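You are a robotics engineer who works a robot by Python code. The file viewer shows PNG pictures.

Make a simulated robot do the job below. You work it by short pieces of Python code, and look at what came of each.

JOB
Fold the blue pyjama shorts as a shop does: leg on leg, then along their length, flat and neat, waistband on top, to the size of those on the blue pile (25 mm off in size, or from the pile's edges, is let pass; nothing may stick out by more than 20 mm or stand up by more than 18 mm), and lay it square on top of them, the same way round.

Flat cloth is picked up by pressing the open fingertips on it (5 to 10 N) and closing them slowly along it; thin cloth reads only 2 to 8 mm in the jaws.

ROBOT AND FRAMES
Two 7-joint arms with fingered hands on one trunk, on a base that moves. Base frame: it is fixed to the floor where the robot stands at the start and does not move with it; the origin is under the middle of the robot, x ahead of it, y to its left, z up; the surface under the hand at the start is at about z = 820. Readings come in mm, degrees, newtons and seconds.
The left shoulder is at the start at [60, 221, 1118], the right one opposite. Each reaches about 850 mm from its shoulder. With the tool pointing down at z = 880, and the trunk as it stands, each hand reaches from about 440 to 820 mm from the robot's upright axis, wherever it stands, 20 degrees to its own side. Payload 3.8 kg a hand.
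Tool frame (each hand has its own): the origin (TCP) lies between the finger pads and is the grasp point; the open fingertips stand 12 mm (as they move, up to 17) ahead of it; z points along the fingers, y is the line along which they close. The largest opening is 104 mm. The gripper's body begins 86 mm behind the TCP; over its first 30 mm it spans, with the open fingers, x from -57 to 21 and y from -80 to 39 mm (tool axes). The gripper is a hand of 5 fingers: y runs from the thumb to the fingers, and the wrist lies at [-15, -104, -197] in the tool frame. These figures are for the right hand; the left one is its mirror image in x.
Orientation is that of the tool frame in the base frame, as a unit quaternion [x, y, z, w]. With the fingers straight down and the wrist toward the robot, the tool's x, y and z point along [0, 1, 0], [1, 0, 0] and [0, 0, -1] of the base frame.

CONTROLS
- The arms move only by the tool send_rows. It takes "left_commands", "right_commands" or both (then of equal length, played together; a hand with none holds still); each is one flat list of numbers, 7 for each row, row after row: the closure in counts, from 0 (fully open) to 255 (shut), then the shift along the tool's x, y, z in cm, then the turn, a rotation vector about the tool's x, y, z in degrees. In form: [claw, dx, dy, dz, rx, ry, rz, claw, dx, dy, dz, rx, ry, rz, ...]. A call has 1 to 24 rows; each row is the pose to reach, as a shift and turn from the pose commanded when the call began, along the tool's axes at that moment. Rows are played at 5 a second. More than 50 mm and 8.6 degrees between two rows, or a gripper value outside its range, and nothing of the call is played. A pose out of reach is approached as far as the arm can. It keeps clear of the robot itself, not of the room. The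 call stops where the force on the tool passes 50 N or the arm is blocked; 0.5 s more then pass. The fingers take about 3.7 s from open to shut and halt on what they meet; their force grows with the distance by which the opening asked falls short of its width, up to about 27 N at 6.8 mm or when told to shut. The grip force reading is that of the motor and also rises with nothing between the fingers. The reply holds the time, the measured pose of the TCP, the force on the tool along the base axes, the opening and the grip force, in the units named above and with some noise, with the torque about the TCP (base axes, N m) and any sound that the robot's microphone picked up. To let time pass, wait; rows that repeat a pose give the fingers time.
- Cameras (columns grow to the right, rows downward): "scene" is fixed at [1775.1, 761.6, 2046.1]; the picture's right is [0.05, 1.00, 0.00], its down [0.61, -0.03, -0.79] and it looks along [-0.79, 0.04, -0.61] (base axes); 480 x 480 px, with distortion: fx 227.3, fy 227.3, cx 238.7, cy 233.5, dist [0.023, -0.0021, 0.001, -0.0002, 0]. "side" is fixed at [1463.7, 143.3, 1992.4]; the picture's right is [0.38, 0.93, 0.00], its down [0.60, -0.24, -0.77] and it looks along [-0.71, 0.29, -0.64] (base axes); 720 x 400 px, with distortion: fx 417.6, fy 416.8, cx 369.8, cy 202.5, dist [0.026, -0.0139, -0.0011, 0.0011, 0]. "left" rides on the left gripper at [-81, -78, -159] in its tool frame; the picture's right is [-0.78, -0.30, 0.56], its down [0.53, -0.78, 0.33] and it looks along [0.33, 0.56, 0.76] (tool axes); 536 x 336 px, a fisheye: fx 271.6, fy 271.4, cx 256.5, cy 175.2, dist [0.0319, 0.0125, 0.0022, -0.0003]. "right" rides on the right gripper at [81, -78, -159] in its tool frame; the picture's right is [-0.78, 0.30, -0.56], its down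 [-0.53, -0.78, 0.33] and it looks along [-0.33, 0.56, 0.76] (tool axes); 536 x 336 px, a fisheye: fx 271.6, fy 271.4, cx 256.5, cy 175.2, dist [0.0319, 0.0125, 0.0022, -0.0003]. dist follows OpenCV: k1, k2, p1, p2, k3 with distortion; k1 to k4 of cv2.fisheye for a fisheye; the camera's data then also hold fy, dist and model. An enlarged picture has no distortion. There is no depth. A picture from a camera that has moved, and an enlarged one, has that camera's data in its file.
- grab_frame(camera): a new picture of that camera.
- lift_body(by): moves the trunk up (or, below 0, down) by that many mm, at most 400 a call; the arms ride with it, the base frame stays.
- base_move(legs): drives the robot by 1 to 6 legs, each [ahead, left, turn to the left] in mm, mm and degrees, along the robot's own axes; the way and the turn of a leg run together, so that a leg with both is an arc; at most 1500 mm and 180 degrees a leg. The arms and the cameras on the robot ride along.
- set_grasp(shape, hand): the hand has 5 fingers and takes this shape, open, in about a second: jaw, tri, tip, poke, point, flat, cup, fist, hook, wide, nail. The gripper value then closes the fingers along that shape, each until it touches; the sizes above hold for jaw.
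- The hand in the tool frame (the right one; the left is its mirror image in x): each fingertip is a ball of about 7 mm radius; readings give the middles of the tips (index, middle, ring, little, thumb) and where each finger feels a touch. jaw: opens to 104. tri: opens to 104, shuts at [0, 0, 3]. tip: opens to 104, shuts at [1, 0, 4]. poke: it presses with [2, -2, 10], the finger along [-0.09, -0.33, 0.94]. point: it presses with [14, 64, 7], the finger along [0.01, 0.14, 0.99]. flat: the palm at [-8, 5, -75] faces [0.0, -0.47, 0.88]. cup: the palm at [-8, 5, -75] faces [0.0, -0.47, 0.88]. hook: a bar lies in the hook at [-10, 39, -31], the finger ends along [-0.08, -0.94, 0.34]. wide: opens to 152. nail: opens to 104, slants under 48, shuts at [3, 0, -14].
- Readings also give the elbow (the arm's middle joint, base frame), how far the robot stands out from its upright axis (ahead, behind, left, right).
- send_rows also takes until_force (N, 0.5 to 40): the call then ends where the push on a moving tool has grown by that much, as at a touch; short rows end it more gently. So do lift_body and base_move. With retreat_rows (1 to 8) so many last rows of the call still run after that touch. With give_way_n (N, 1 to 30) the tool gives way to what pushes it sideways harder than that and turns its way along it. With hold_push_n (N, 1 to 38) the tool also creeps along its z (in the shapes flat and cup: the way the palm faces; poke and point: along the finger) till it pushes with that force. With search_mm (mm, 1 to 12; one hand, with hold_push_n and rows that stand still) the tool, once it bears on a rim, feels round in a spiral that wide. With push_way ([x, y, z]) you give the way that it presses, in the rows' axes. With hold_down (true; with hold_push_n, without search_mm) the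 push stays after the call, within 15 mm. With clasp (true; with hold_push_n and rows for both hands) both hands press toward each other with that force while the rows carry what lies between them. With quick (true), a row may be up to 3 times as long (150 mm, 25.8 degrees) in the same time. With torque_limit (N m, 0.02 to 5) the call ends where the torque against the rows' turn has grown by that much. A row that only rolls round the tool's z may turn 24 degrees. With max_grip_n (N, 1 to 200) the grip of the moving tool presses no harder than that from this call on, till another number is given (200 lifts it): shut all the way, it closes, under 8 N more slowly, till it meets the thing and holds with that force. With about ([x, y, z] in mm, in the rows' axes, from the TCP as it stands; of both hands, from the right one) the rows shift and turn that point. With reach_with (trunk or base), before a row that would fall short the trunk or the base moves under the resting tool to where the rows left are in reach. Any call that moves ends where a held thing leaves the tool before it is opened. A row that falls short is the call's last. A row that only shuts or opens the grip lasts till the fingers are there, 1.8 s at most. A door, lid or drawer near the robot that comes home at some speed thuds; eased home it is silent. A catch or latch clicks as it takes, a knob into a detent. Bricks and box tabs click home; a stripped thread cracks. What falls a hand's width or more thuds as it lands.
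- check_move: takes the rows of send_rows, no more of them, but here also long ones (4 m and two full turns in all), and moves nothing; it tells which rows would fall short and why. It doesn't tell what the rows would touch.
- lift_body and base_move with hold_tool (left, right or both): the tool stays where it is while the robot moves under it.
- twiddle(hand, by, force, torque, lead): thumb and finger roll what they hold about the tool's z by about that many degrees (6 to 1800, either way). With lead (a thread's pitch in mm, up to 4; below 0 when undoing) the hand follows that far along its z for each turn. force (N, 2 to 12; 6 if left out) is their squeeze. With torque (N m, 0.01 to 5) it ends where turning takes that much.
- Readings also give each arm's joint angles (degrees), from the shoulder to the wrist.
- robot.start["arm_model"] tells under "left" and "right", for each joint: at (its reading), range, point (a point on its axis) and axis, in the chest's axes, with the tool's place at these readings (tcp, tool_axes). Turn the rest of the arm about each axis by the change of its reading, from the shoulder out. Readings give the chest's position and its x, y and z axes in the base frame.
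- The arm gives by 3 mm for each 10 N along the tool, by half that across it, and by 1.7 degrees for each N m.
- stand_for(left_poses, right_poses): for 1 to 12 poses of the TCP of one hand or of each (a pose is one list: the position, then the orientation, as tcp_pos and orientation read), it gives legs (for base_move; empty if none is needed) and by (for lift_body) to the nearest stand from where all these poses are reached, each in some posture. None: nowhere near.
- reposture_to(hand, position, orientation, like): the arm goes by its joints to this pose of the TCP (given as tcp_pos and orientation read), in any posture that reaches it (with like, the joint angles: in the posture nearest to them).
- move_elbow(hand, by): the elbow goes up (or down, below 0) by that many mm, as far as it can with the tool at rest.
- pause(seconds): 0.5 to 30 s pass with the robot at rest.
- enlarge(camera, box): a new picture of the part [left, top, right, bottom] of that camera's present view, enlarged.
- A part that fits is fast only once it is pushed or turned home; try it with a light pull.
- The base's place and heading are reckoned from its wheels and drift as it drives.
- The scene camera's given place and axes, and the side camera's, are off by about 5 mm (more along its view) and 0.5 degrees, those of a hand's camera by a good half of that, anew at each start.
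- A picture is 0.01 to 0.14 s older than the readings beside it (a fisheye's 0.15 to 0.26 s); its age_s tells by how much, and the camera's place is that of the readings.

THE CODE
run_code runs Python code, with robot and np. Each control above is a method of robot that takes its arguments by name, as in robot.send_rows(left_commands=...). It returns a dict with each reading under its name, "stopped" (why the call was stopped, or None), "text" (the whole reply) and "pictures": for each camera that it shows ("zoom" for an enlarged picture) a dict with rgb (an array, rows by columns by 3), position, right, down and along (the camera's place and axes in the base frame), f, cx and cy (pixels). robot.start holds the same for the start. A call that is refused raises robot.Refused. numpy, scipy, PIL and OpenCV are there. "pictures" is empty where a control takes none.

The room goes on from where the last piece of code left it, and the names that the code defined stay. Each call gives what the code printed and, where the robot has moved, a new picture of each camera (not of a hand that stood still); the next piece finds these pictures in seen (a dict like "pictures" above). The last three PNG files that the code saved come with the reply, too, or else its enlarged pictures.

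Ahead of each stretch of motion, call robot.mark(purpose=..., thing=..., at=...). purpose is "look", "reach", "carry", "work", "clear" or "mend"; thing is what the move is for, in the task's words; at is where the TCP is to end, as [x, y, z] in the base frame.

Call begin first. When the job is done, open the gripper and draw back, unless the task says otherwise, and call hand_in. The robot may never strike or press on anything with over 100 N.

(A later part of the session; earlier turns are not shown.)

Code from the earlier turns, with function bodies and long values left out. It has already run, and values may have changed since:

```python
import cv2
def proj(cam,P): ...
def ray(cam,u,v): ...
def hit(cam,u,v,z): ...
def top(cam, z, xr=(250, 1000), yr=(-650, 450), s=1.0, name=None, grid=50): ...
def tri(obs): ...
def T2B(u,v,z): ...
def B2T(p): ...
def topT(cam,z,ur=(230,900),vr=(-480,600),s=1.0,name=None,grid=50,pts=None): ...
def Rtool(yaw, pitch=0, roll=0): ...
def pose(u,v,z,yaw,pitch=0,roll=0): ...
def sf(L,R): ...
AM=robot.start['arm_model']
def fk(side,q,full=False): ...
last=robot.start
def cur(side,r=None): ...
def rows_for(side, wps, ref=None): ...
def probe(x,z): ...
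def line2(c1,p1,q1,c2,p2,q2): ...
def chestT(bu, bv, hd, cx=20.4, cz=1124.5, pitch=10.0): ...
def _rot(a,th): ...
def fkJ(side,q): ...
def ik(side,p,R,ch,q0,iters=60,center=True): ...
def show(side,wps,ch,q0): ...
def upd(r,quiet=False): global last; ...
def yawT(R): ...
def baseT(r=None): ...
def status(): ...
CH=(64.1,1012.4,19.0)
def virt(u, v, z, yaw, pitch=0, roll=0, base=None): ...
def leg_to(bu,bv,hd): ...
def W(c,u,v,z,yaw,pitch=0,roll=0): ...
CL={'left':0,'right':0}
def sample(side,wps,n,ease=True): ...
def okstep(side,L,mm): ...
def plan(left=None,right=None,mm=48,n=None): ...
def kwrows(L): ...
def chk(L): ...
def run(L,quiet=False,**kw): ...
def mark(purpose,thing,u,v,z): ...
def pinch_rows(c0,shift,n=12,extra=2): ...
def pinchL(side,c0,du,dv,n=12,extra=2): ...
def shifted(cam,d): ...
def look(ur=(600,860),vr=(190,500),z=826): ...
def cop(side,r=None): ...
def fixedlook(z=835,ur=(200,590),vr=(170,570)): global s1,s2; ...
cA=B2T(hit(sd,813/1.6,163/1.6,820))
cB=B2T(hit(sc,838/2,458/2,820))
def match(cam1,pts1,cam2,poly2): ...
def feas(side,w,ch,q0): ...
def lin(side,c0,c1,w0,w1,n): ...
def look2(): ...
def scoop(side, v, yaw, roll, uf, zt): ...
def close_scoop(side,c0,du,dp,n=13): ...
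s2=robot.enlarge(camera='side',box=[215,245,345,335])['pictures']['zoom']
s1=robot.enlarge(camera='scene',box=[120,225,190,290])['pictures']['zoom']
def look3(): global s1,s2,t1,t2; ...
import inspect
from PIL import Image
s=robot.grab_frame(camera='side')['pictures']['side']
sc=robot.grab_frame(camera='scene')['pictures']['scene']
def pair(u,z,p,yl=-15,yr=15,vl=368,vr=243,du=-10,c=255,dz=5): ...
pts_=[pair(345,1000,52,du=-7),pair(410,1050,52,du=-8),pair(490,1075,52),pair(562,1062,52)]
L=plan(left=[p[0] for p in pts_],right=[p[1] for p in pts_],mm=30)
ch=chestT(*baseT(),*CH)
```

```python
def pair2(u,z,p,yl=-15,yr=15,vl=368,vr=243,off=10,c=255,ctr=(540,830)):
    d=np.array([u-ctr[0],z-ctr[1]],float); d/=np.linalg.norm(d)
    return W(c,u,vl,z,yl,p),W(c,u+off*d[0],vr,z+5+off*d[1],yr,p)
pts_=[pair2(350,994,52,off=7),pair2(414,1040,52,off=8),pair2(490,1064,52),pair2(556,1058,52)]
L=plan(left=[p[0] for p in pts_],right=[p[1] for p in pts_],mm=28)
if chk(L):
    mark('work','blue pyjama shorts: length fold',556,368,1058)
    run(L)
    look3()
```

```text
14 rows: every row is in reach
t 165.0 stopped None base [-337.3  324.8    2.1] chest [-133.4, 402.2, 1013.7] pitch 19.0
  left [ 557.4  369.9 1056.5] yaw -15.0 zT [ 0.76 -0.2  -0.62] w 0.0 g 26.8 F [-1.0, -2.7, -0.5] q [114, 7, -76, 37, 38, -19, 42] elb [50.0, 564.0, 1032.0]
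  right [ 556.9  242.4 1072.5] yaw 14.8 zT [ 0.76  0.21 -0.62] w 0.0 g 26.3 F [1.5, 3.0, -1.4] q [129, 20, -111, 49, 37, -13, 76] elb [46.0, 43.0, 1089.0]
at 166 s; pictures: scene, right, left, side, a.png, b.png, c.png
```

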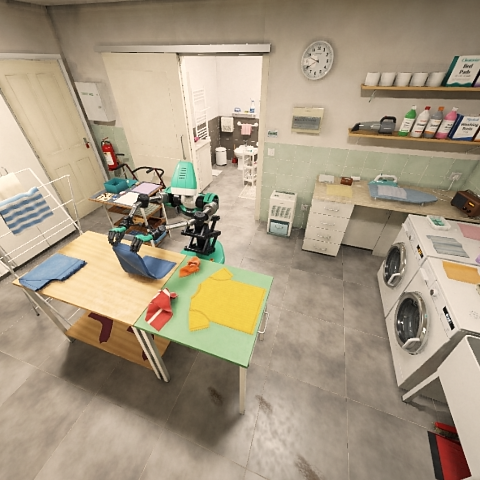

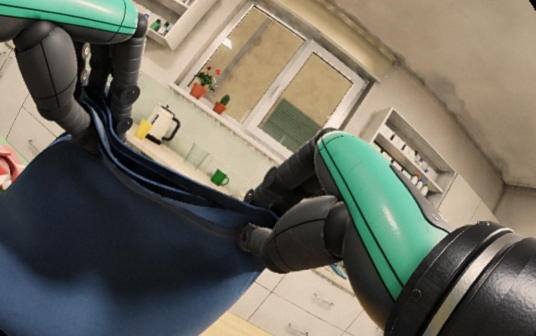

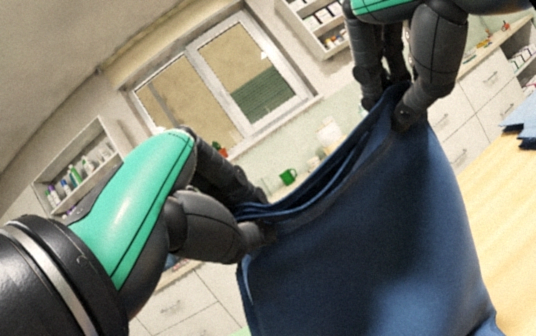

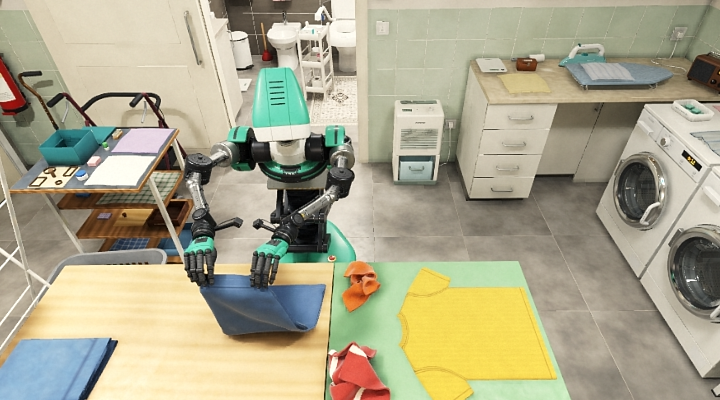

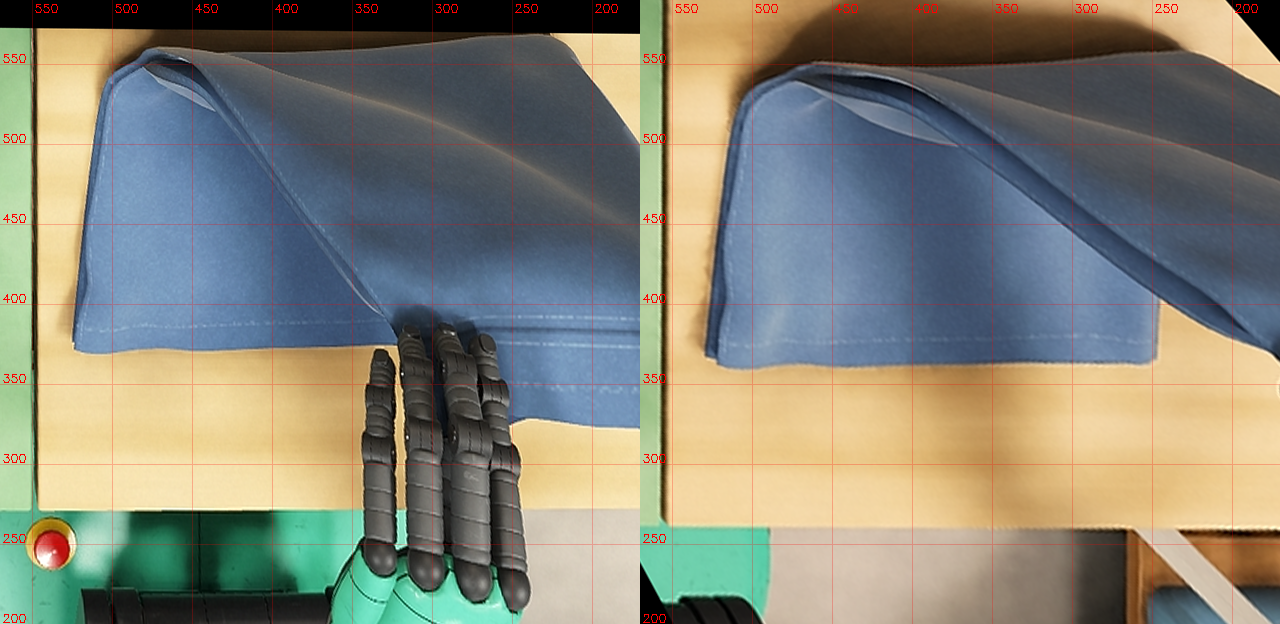

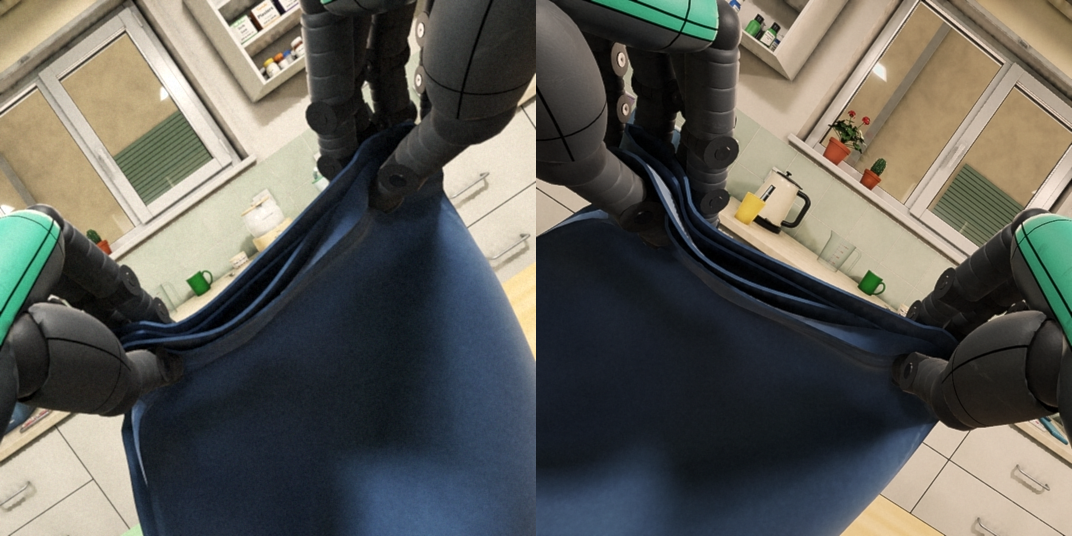

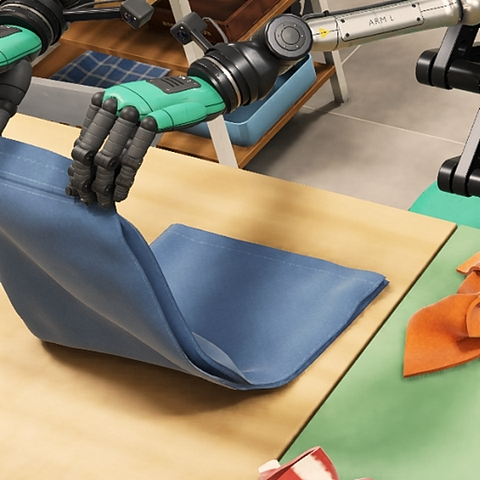

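```python
pts_=[pair2(535,1032,52,ctr=(564,830)),pair2(478,998,52,ctr=(564,830)),pair2(412,938,52,ctr=(564,830)),pair2(370,886,52,ctr=(564,830)),pair2(353,862,52,ctr=(564,830))]
L=plan(left=[p[0] for p in pts_],right=[p[1] for p in pts_],mm=24)
if chk(L):
    mark('work','blue pyjama shorts: length fold',353,368,862)
    run(L)
    look3()
```

```text
15 rows: every row is in reach
t 170.0 stopped None base [-337.3  324.8    2.1] chest [-133.7, 402.5, 1013.9] pitch 18.9
  left [353.4 367.8 861.5] yaw -15.4 zT [ 0.76 -0.2  -0.62] w 0.0 g 26.8 F [0.2, -0.4, 0.0] q [77, 39, -70, 108, -17, -48, 80] elb [-33.0, 715.0, 879.0]
  right [343.6 241.7 868.1] yaw 14.6 zT [ 0.76  0.2  -0.61] w 0.0 g 27.0 F [1.0, -0.1, -0.8] q [105, 54, -101, 116, -18, -52, 105] elb [-26.0, -107.0, 981.0]
at 170 s; pictures: scene, right, left, side, a.png, b.png, c.png
```

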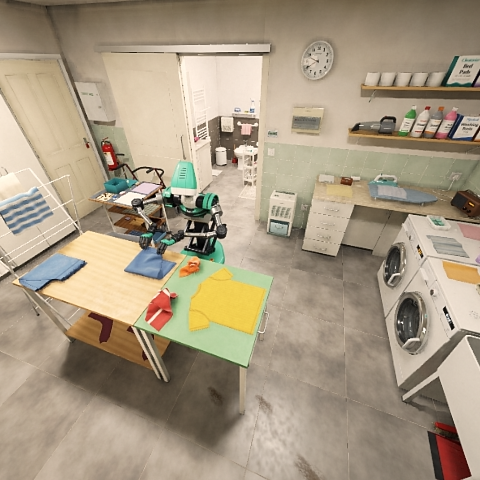

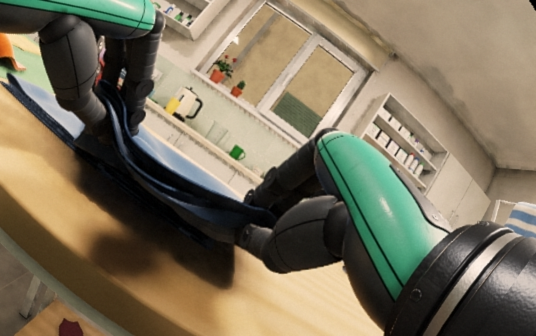

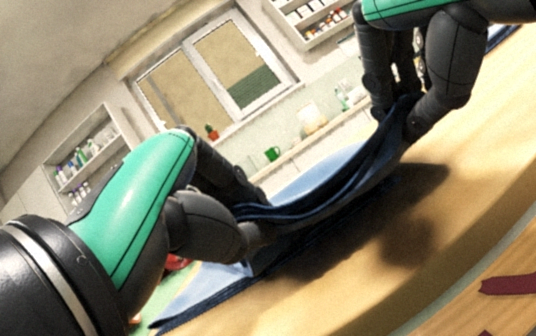

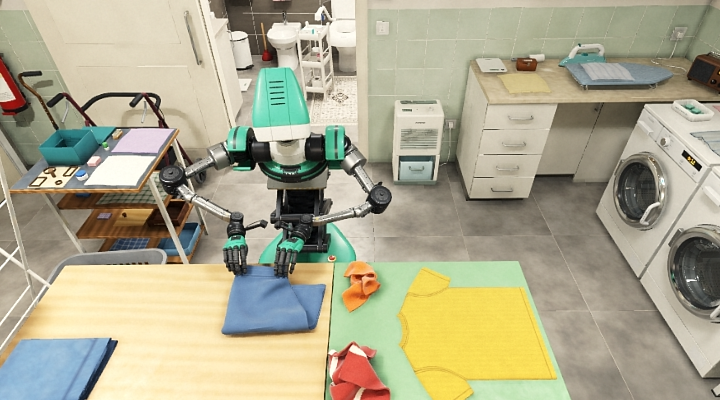

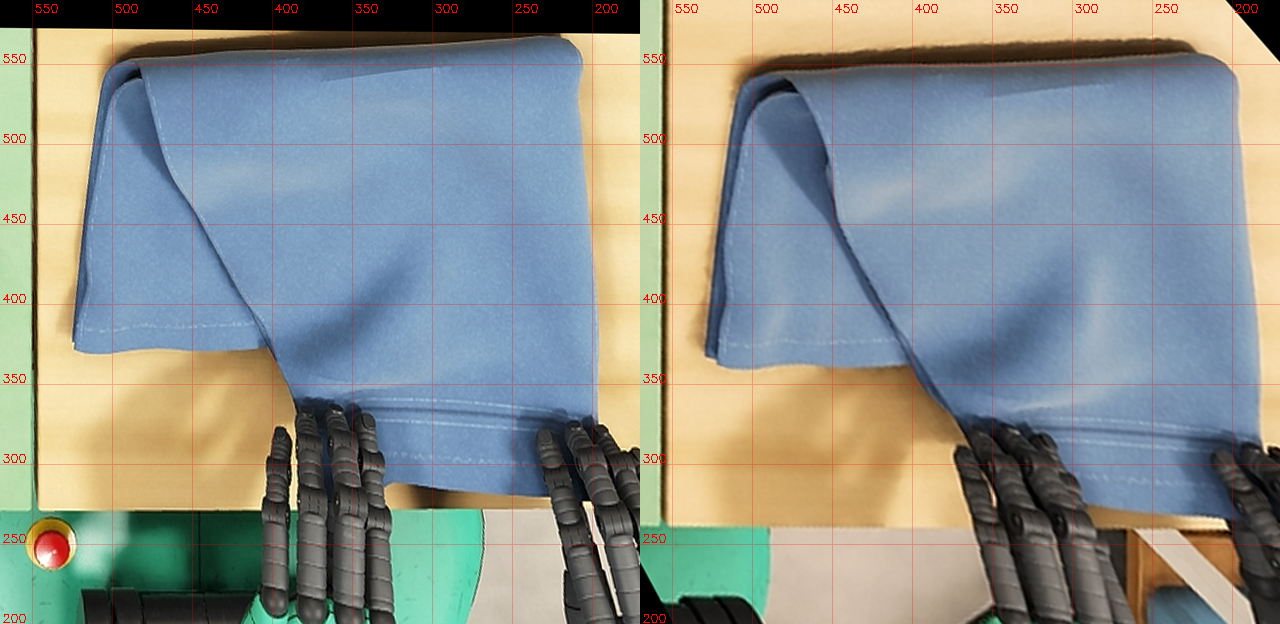

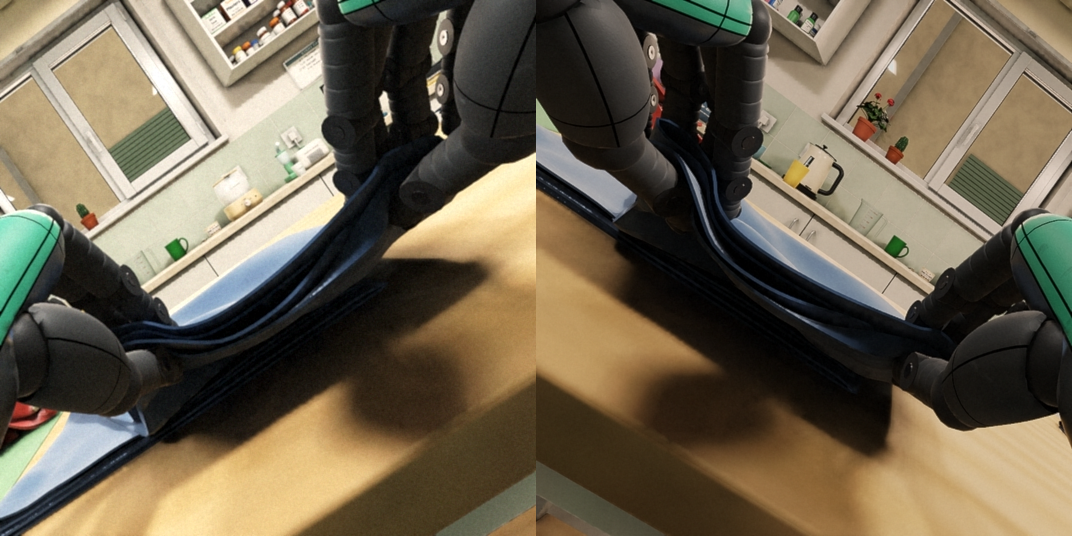

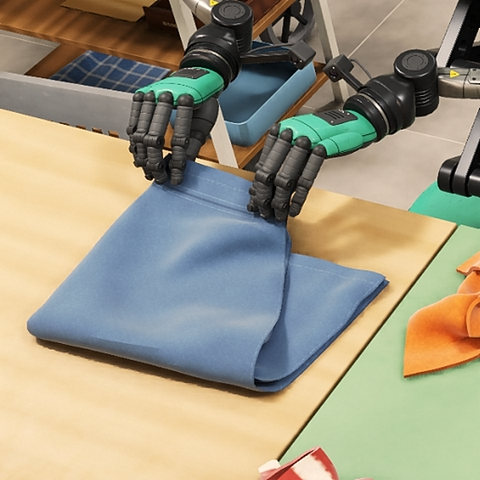

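```python
print(cA,cB,cA-cB,B2T(s1['position']),B2T(s2['position']))
s1r=shifted(s1,cA-cB)
ims=[]
for z in (835,850):
    a=topT(s2,z,ur=(270,590),vr=(170,570),s=1.6); b=topT(s1r,z,ur=(270,590),vr=(170,570),s=1.6)
    ims.append(np.hstack([a,b]))
Image.fromarray(np.vstack(ims)).save('a.png')
zz=robot.enlarge(camera='scene',box=[120,250,176,286])['pictures']['zoom']
Image.fromarray(cv2.resize(zz['rgb'],None,fx=2,fy=2,interpolation=cv2.INTER_CUBIC)).save('b.png')
zz2=robot.enlarge(camera='side',box=[215,270,335,345])['pictures']['zoom']
Image.fromarray(cv2.resize(zz2['rgb'],None,fx=1.6,fy=1.6,interpolation=cv2.INTER_CUBIC)).save('c.png')
print(zz['rgb'].shape,zz2['rgb'].shape)
```

```text
[264.69783864 545.18651593 820.        ] [253.99181117 547.91917597 820.        ] [10.70602747 -2.73266004  0.        ] [1372.45689065 1359.18234733 2046.1       ] [1309.33256847  669.77668305 1992.4       ]
(480, 480, 3) (399, 720, 3)
at 170 s; pictures: a.png, b.png, c.png
```

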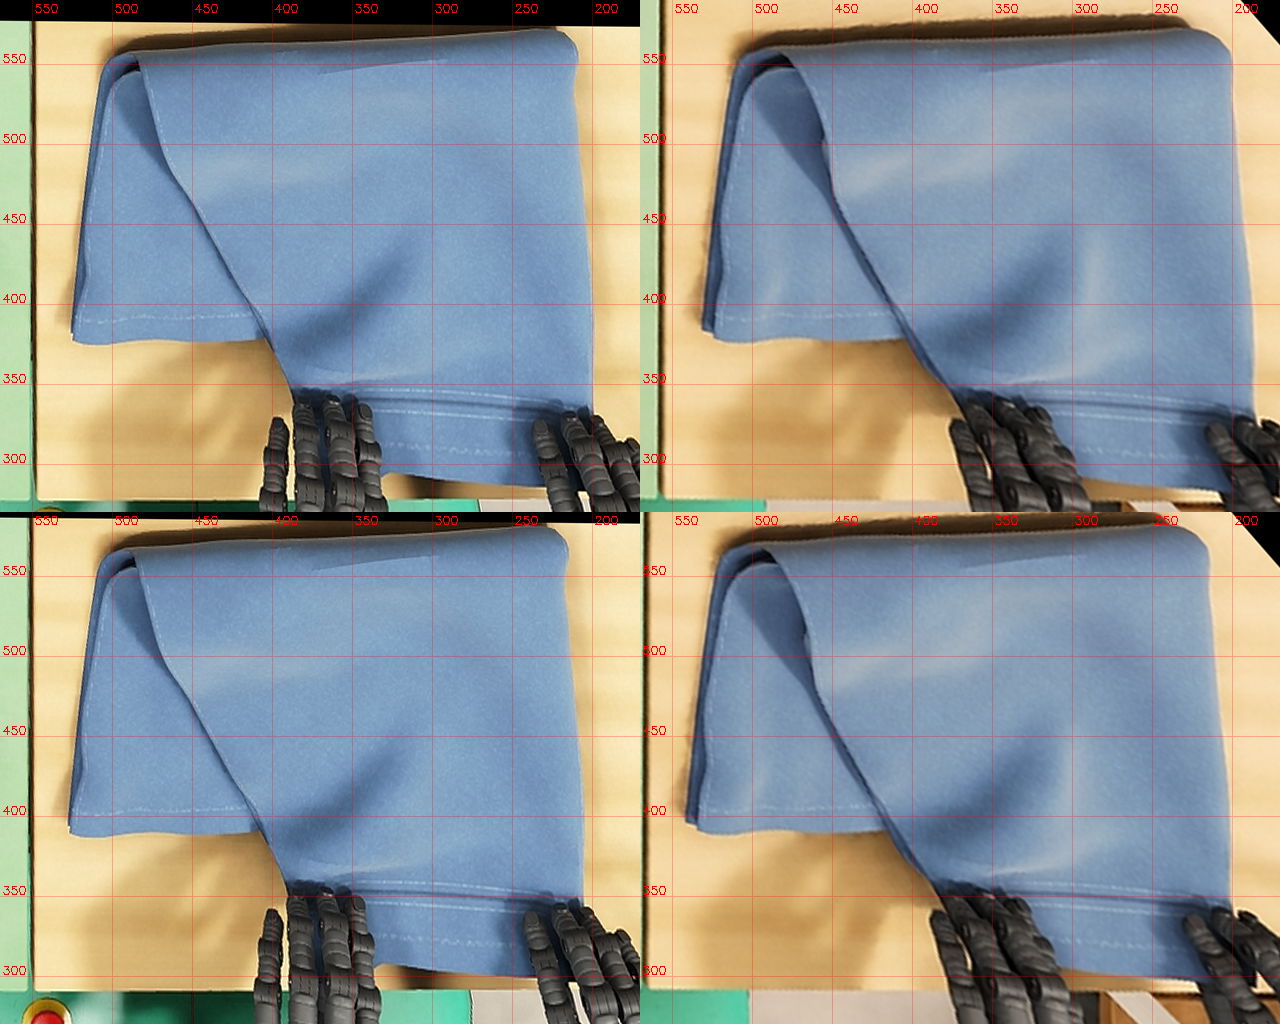

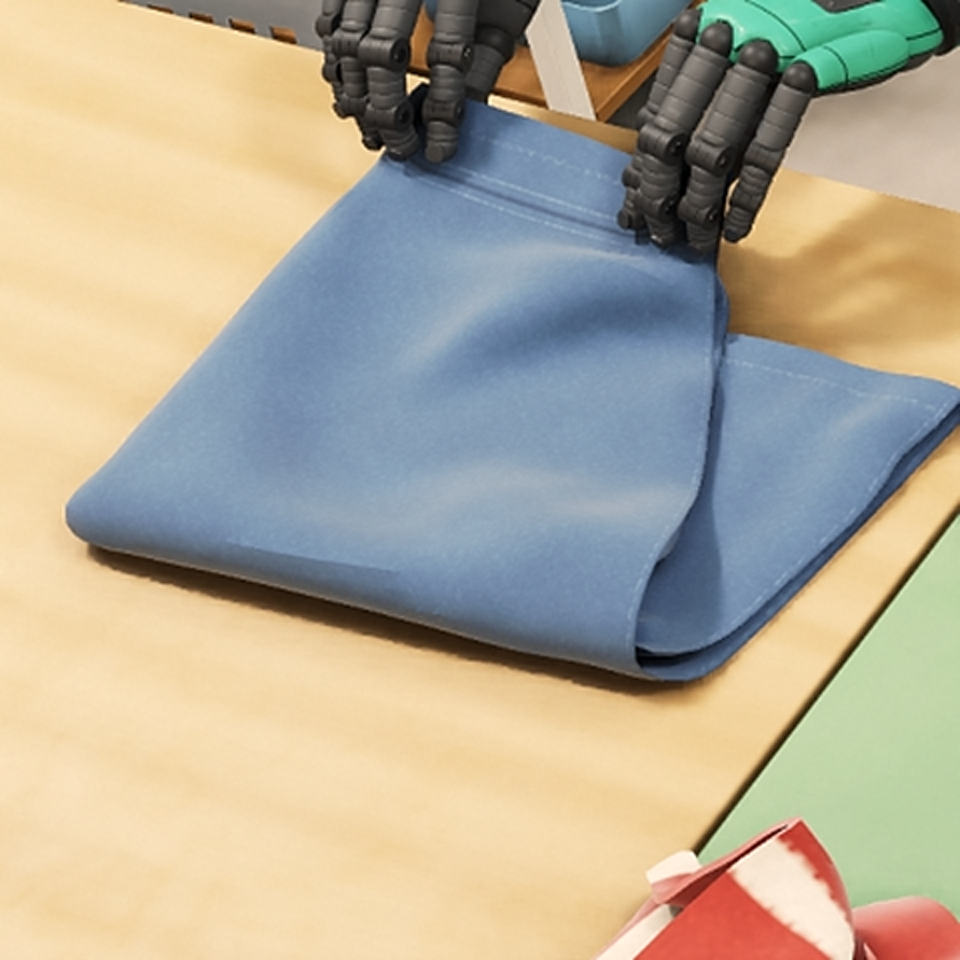

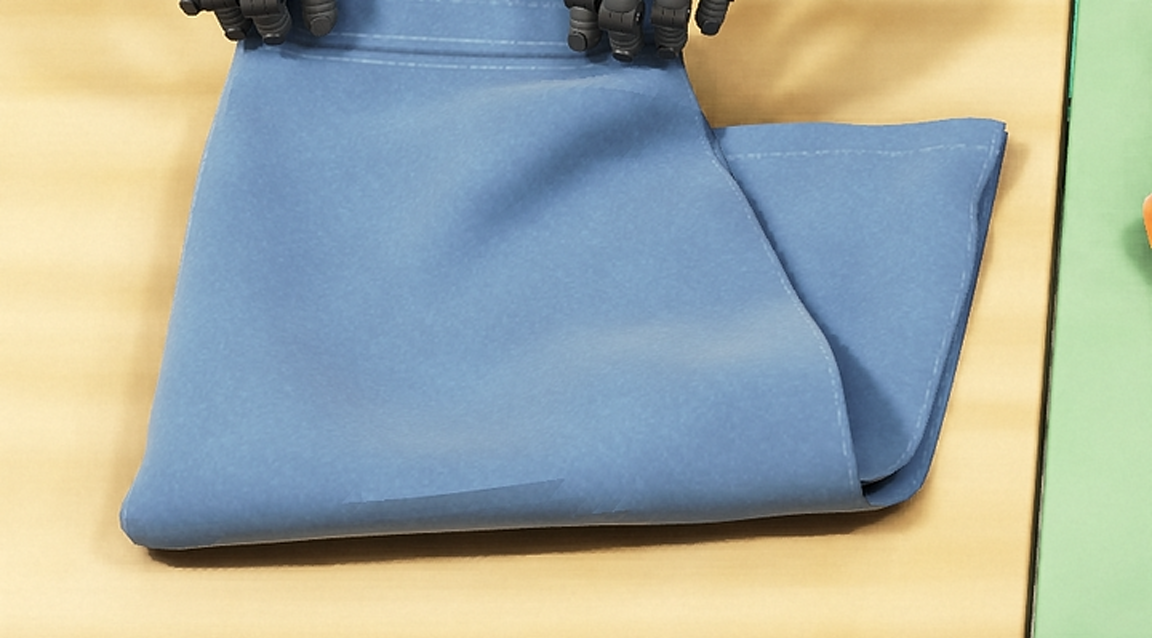

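```python
zp_=robot.enlarge(camera='side',box=[0,325,130,400])['pictures']['zoom']
zq_=robot.enlarge(camera='scene',box=[12,240,96,300])['pictures']['zoom']
a=topT(zp_,846,ur=(540,920),vr=(-440,-60),s=1.7); b=topT(shifted(zq_,cA-cB),846,ur=(540,920),vr=(-440,-60),s=1.7)
Image.fromarray(np.hstack([a,b])).save('a.png')
Image.fromarray(cv2.resize(zq_['rgb'],None,fx=2,fy=2,interpolation=cv2.INTER_CUBIC)).save('b.png')
Image.fromarray(cv2.resize(zp_['rgb'],None,fx=1.6,fy=1.6,interpolation=cv2.INTER_CUBIC)).save('c.png')
```

```text
at 170 s; pictures: a.png, b.png, c.png
```

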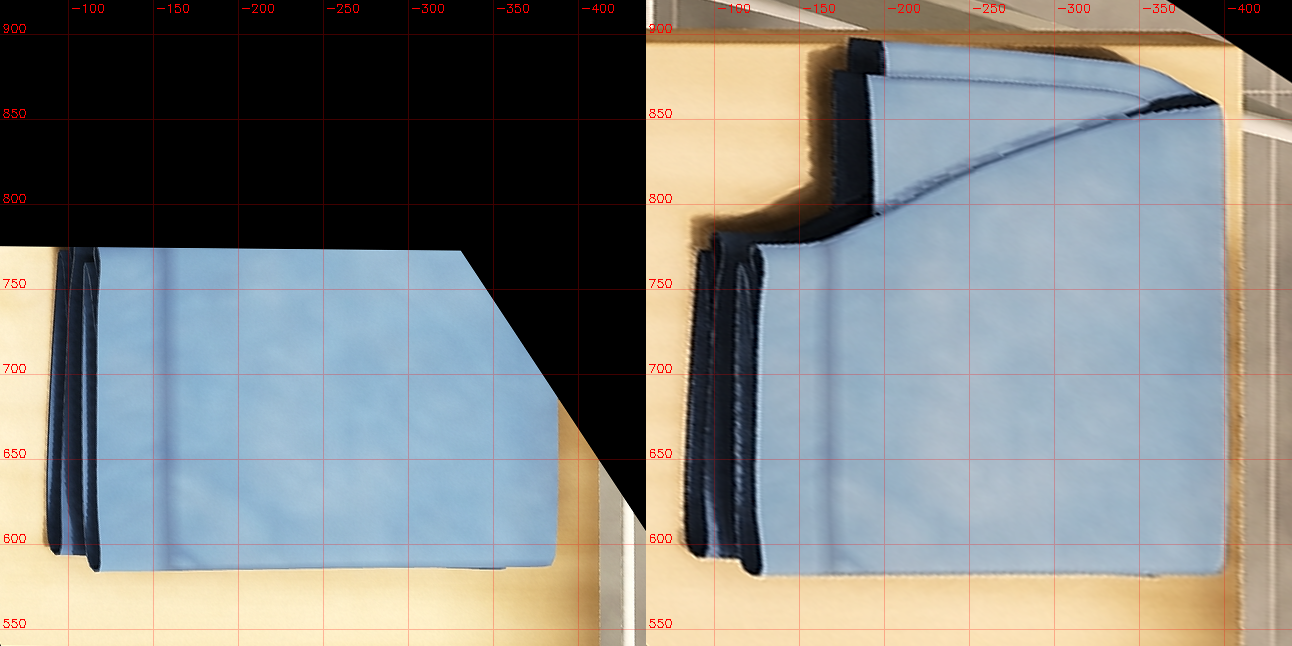

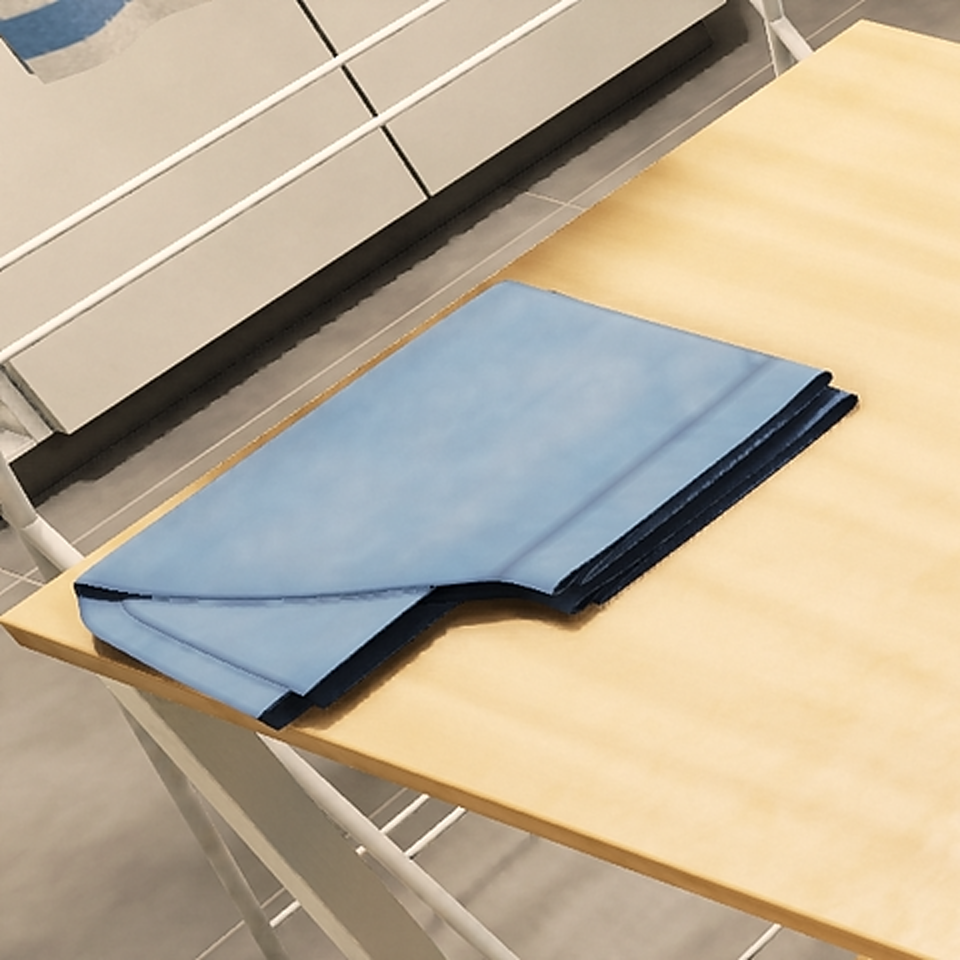

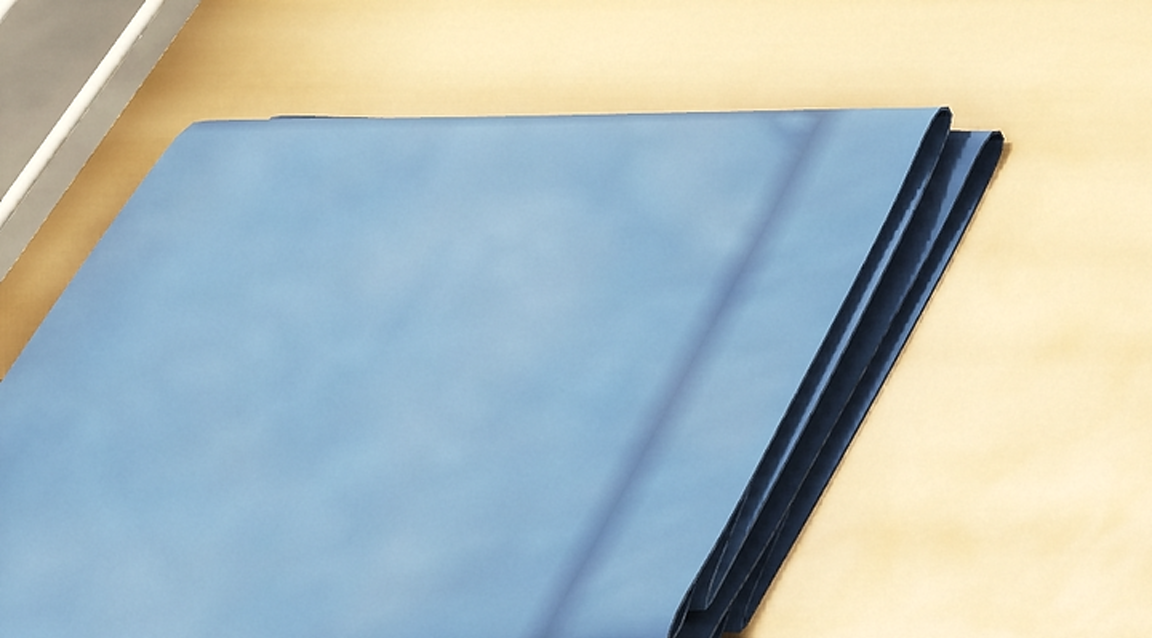

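```python
L=plan(left=[W(255,335,373,849,-12,52)],right=[W(255,332,247,854,18,52)],n=5)
ok=chk(L)
if ok:
    mark('work','blue pyjama shorts: length fold',335,373,849)
    run(L,quiet=True)
    Ll=[W(c,u,373,z,-12,52) for c,u,z in ((235,335,849),(215,335,849),(200,334,849),(188,331,849),(182,324,849),(180,314,849),(180,303,850),(180,292,852),(180,283,858),(180,279,872),(180,280,892),(180,284,912))]
    Lr=[W(c,u-3,247,z+5,18,52) for c,u,z in ((235,335,849),(215,335,849),(200,334,849),(188,331,849),(182,324,849),(180,314,849),(180,303,850),(180,292,852),(180,283,858),(180,279,872),(180,280,892),(180,284,912))]
    L={'left':Ll,'right':Lr}
    if chk(L):
        mark('clear','blue pyjama shorts: waistband',284,373,912)
        run(L)
    look3()
```

```text
5 rows: every row is in reach
12 rows: every row is in reach
t 175.1 stopped None base [-337.3  324.8    2.1] chest [-133.8, 402.4, 1013.6] pitch 19.0
  left [283.5 373.5 913.3] yaw -11.9 zT [ 0.77 -0.17 -0.62] w 31.4 g 0.0 F [0.5, -0.2, -0.1] q [77, 44, -67, 126, -11, -62, 75] elb [-46.0, 735.0, 890.0]
  right [280.4 247.7 917.4] yaw 18.2 zT [ 0.75  0.24 -0.62] w 30.7 g 0.1 F [0.2, -0.4, -0.6] q [110, 62, -99, 131, -9, -53, 97] elb [-57.0, -133.0, 999.0]
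at 175 s; pictures: scene, right, left, side, a.png, b.png, c.png
```

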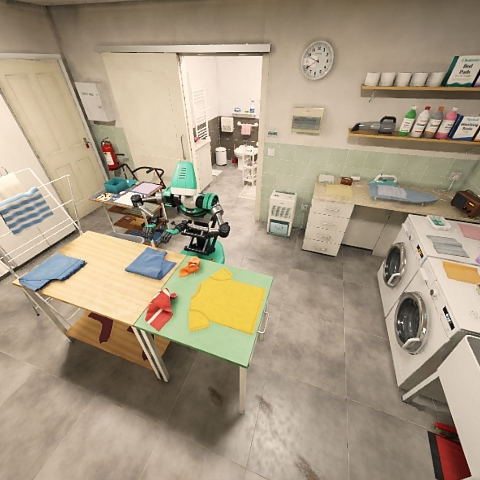

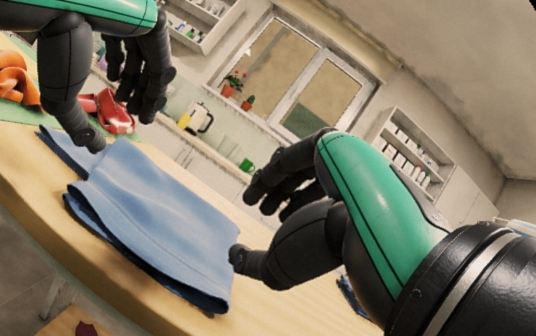

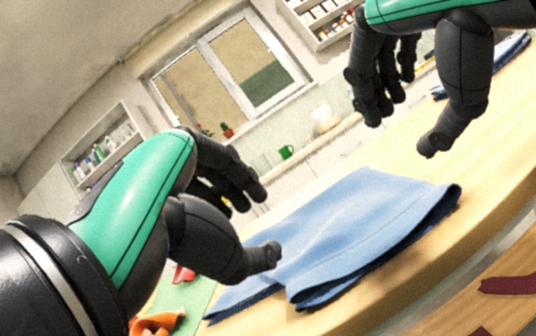

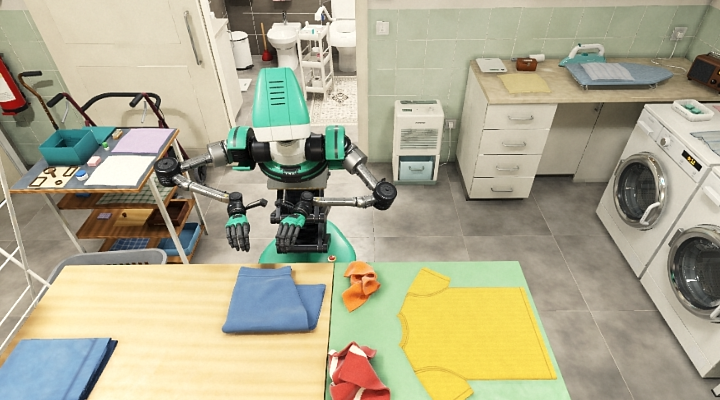

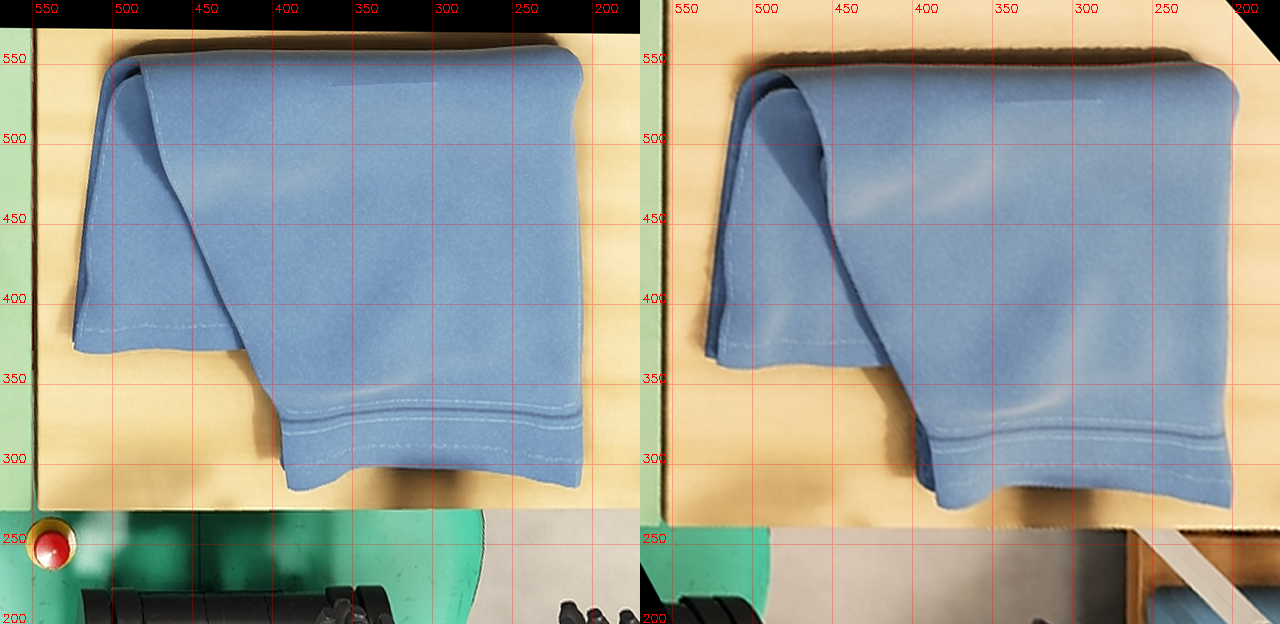

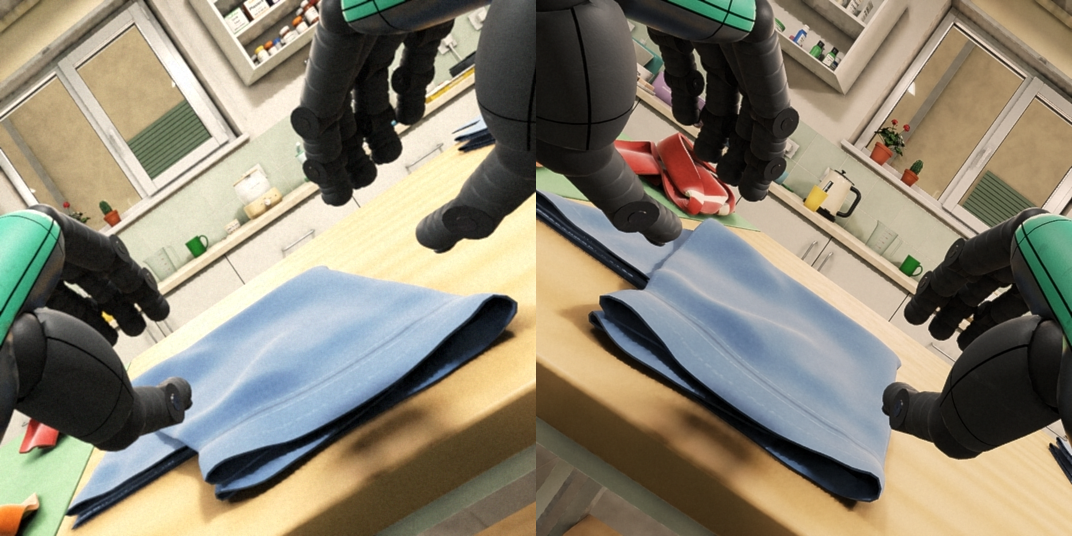

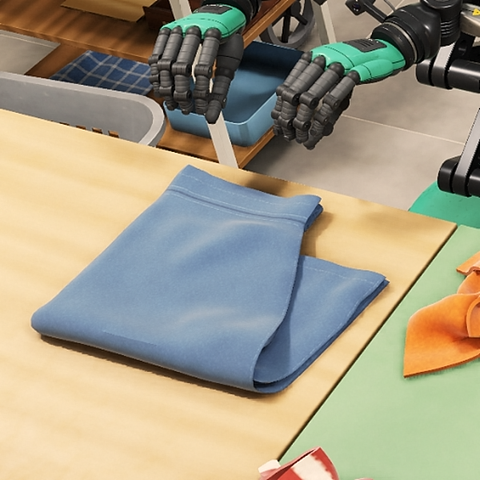

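```python
tl=robot.enlarge(camera='left',box=[250,130,490,330])['pictures']['zoom']
tr=robot.enlarge(camera='right',box=[30,110,270,330])['pictures']['zoom']
Image.fromarray(cv2.resize(tl['rgb'],None,fx=2,fy=2,interpolation=cv2.INTER_CUBIC)).save('a.png')
Image.fromarray(cv2.resize(tr['rgb'],None,fx=2,fy=2,interpolation=cv2.INTER_CUBIC)).save('b.png')
print(tl['rgb'].shape,tr['rgb'].shape,B2T(tl['position']),B2T(tr['position']))
zz=robot.enlarge(camera='scene',box=[122,240,178,286])['pictures']['zoom']
Image.fromarray(cv2.resize(zz['rgb'],None,fx=2,fy=2,interpolation=cv2.INTER_CUBIC)).save('c.png')
zz2=robot.enlarge(camera='side',box=[215,260,335,340])['pictures']['zoom']
```

```text
(536, 536, 3) (536, 536, 3) [ 96.61569746 331.25962175 949.9       ] [ 91.35878962 270.93545645 954.8       ]
at 175 s; pictures: a.png, b.png, c.png
```

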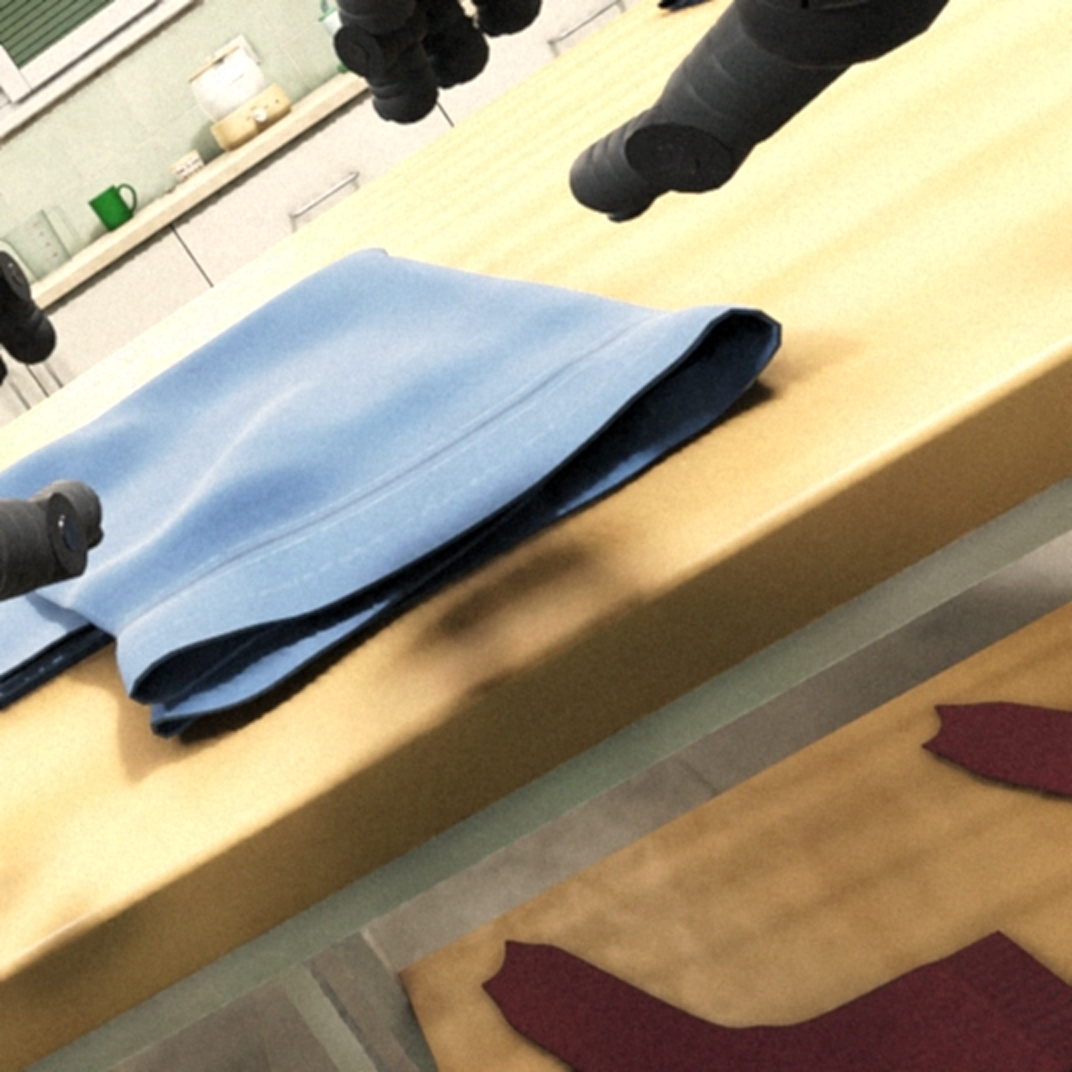

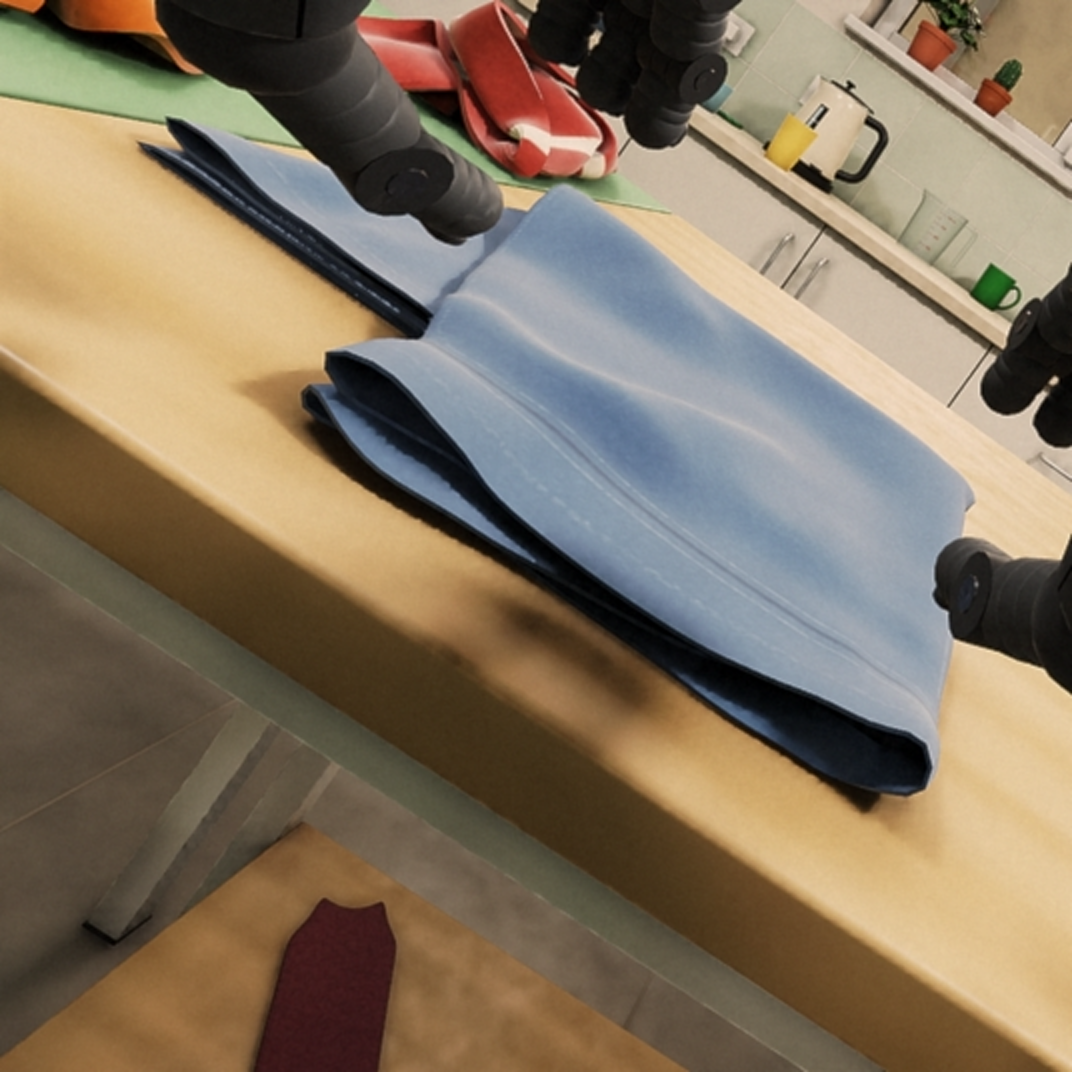

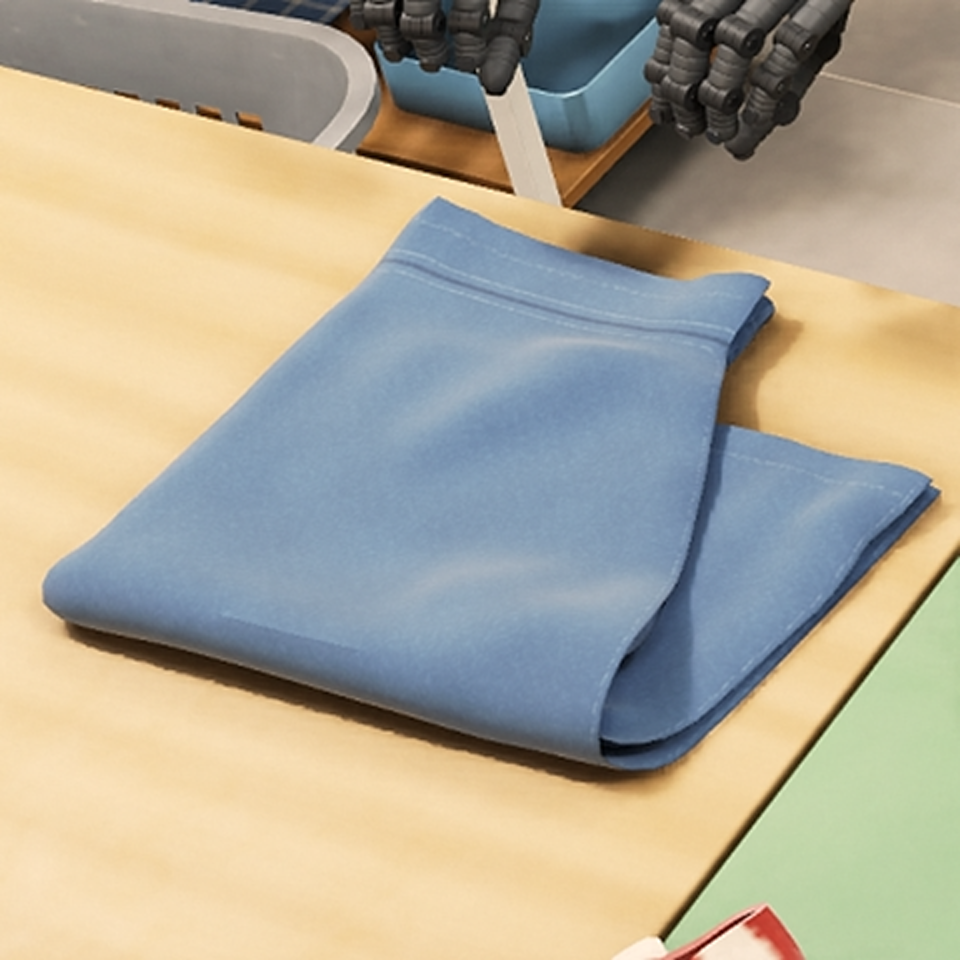

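```python
def hitU(cam,x,y,u):
    o=B2T(cam['position']); d=B2T(ray(cam,x,y)); return np.round(o+d*(u-o[0])/d[0],1)
def hitV(cam,x,y,v):
    o=B2T(cam['position']); d=B2T(ray(cam,x,y)); return np.round(o+d*(v-o[1])/d[1],1)
print('left cam')
for nm,(x,y),u in (('centre top',(735,307),300),('centre tip',(781,330),300),('centre bottom',(720,415),300),('mid top',(480,510),300),('mid bottom',(500,555),300),('outer top',(165,660),300),('outer bottom',(240,705),300),('ridge c',(365,249),538),('ridge m',(150,370),538)):
    print(nm,hitU(tl,x/2,y/2,u))
print('table edge',hitU(tl,400,248,266),hitU(tl,150,402,266))
print('right cam')
for nm,(x,y),u in (('centre top',(890,730),300),('centre bottom',(840,785),300),('mid top',(620,600),300),('mid bottom',(590,612),300),('outer top',(385,368),300),('outer bottom',(400,485),300),('ridge o',(565,186),535),('ridge m',(700,290),535),('ridge m2',(820,375),535),('ridge c',(955,470),540),('hem corner',(168,118),368),('hem top',(215,140),368),('hem bottom',(240,215),368)):
    print(nm,hitU(tr,x/2,y/2,u))
print('table edge',hitU(tr,100,238,266),hitU(tr,400,450,266))
```

```text
left cam
centre top [300.  225.8 844.3]
centre tip [300.  220.4 834.1]
centre bottom [300.  241.5 824.2]
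mid top [300.  298.5 834.1]
mid bottom [300.  300.6 822. ]
outer top [300.  383.7 842.6]
outer bottom [300.  374.5 822.6]
ridge c [538.  233.8 847.2]
ridge m [538.  360.2 856.2]
table edge [266.  252.6 823.3] [266.  369.  818.8]
right cam
centre top [300.  233.1 844.3]
centre bottom [300.  235.3 825.5]
mid top [300.  306.7 832.5]
mid bottom [300.  311.  825.7]
outer top [300.  386.1 846.8]
outer bottom [300.  367.1 824.9]
ridge o [535.  492.5 857.7]
ridge m [535.  405.2 853.8]
ridge m2 [535.  329.1 853.6]
ridge c [540.  242.5 852.4]
hem corner [368.  524.9 838.4]
hem top [368.  508.8 841.2]
hem bottom [368.  489.1 825.8]
table edge [266.  386.  823.7] [266.  233.7 821.3]
at 175 s; pictures: none, as the robot has not moved
```

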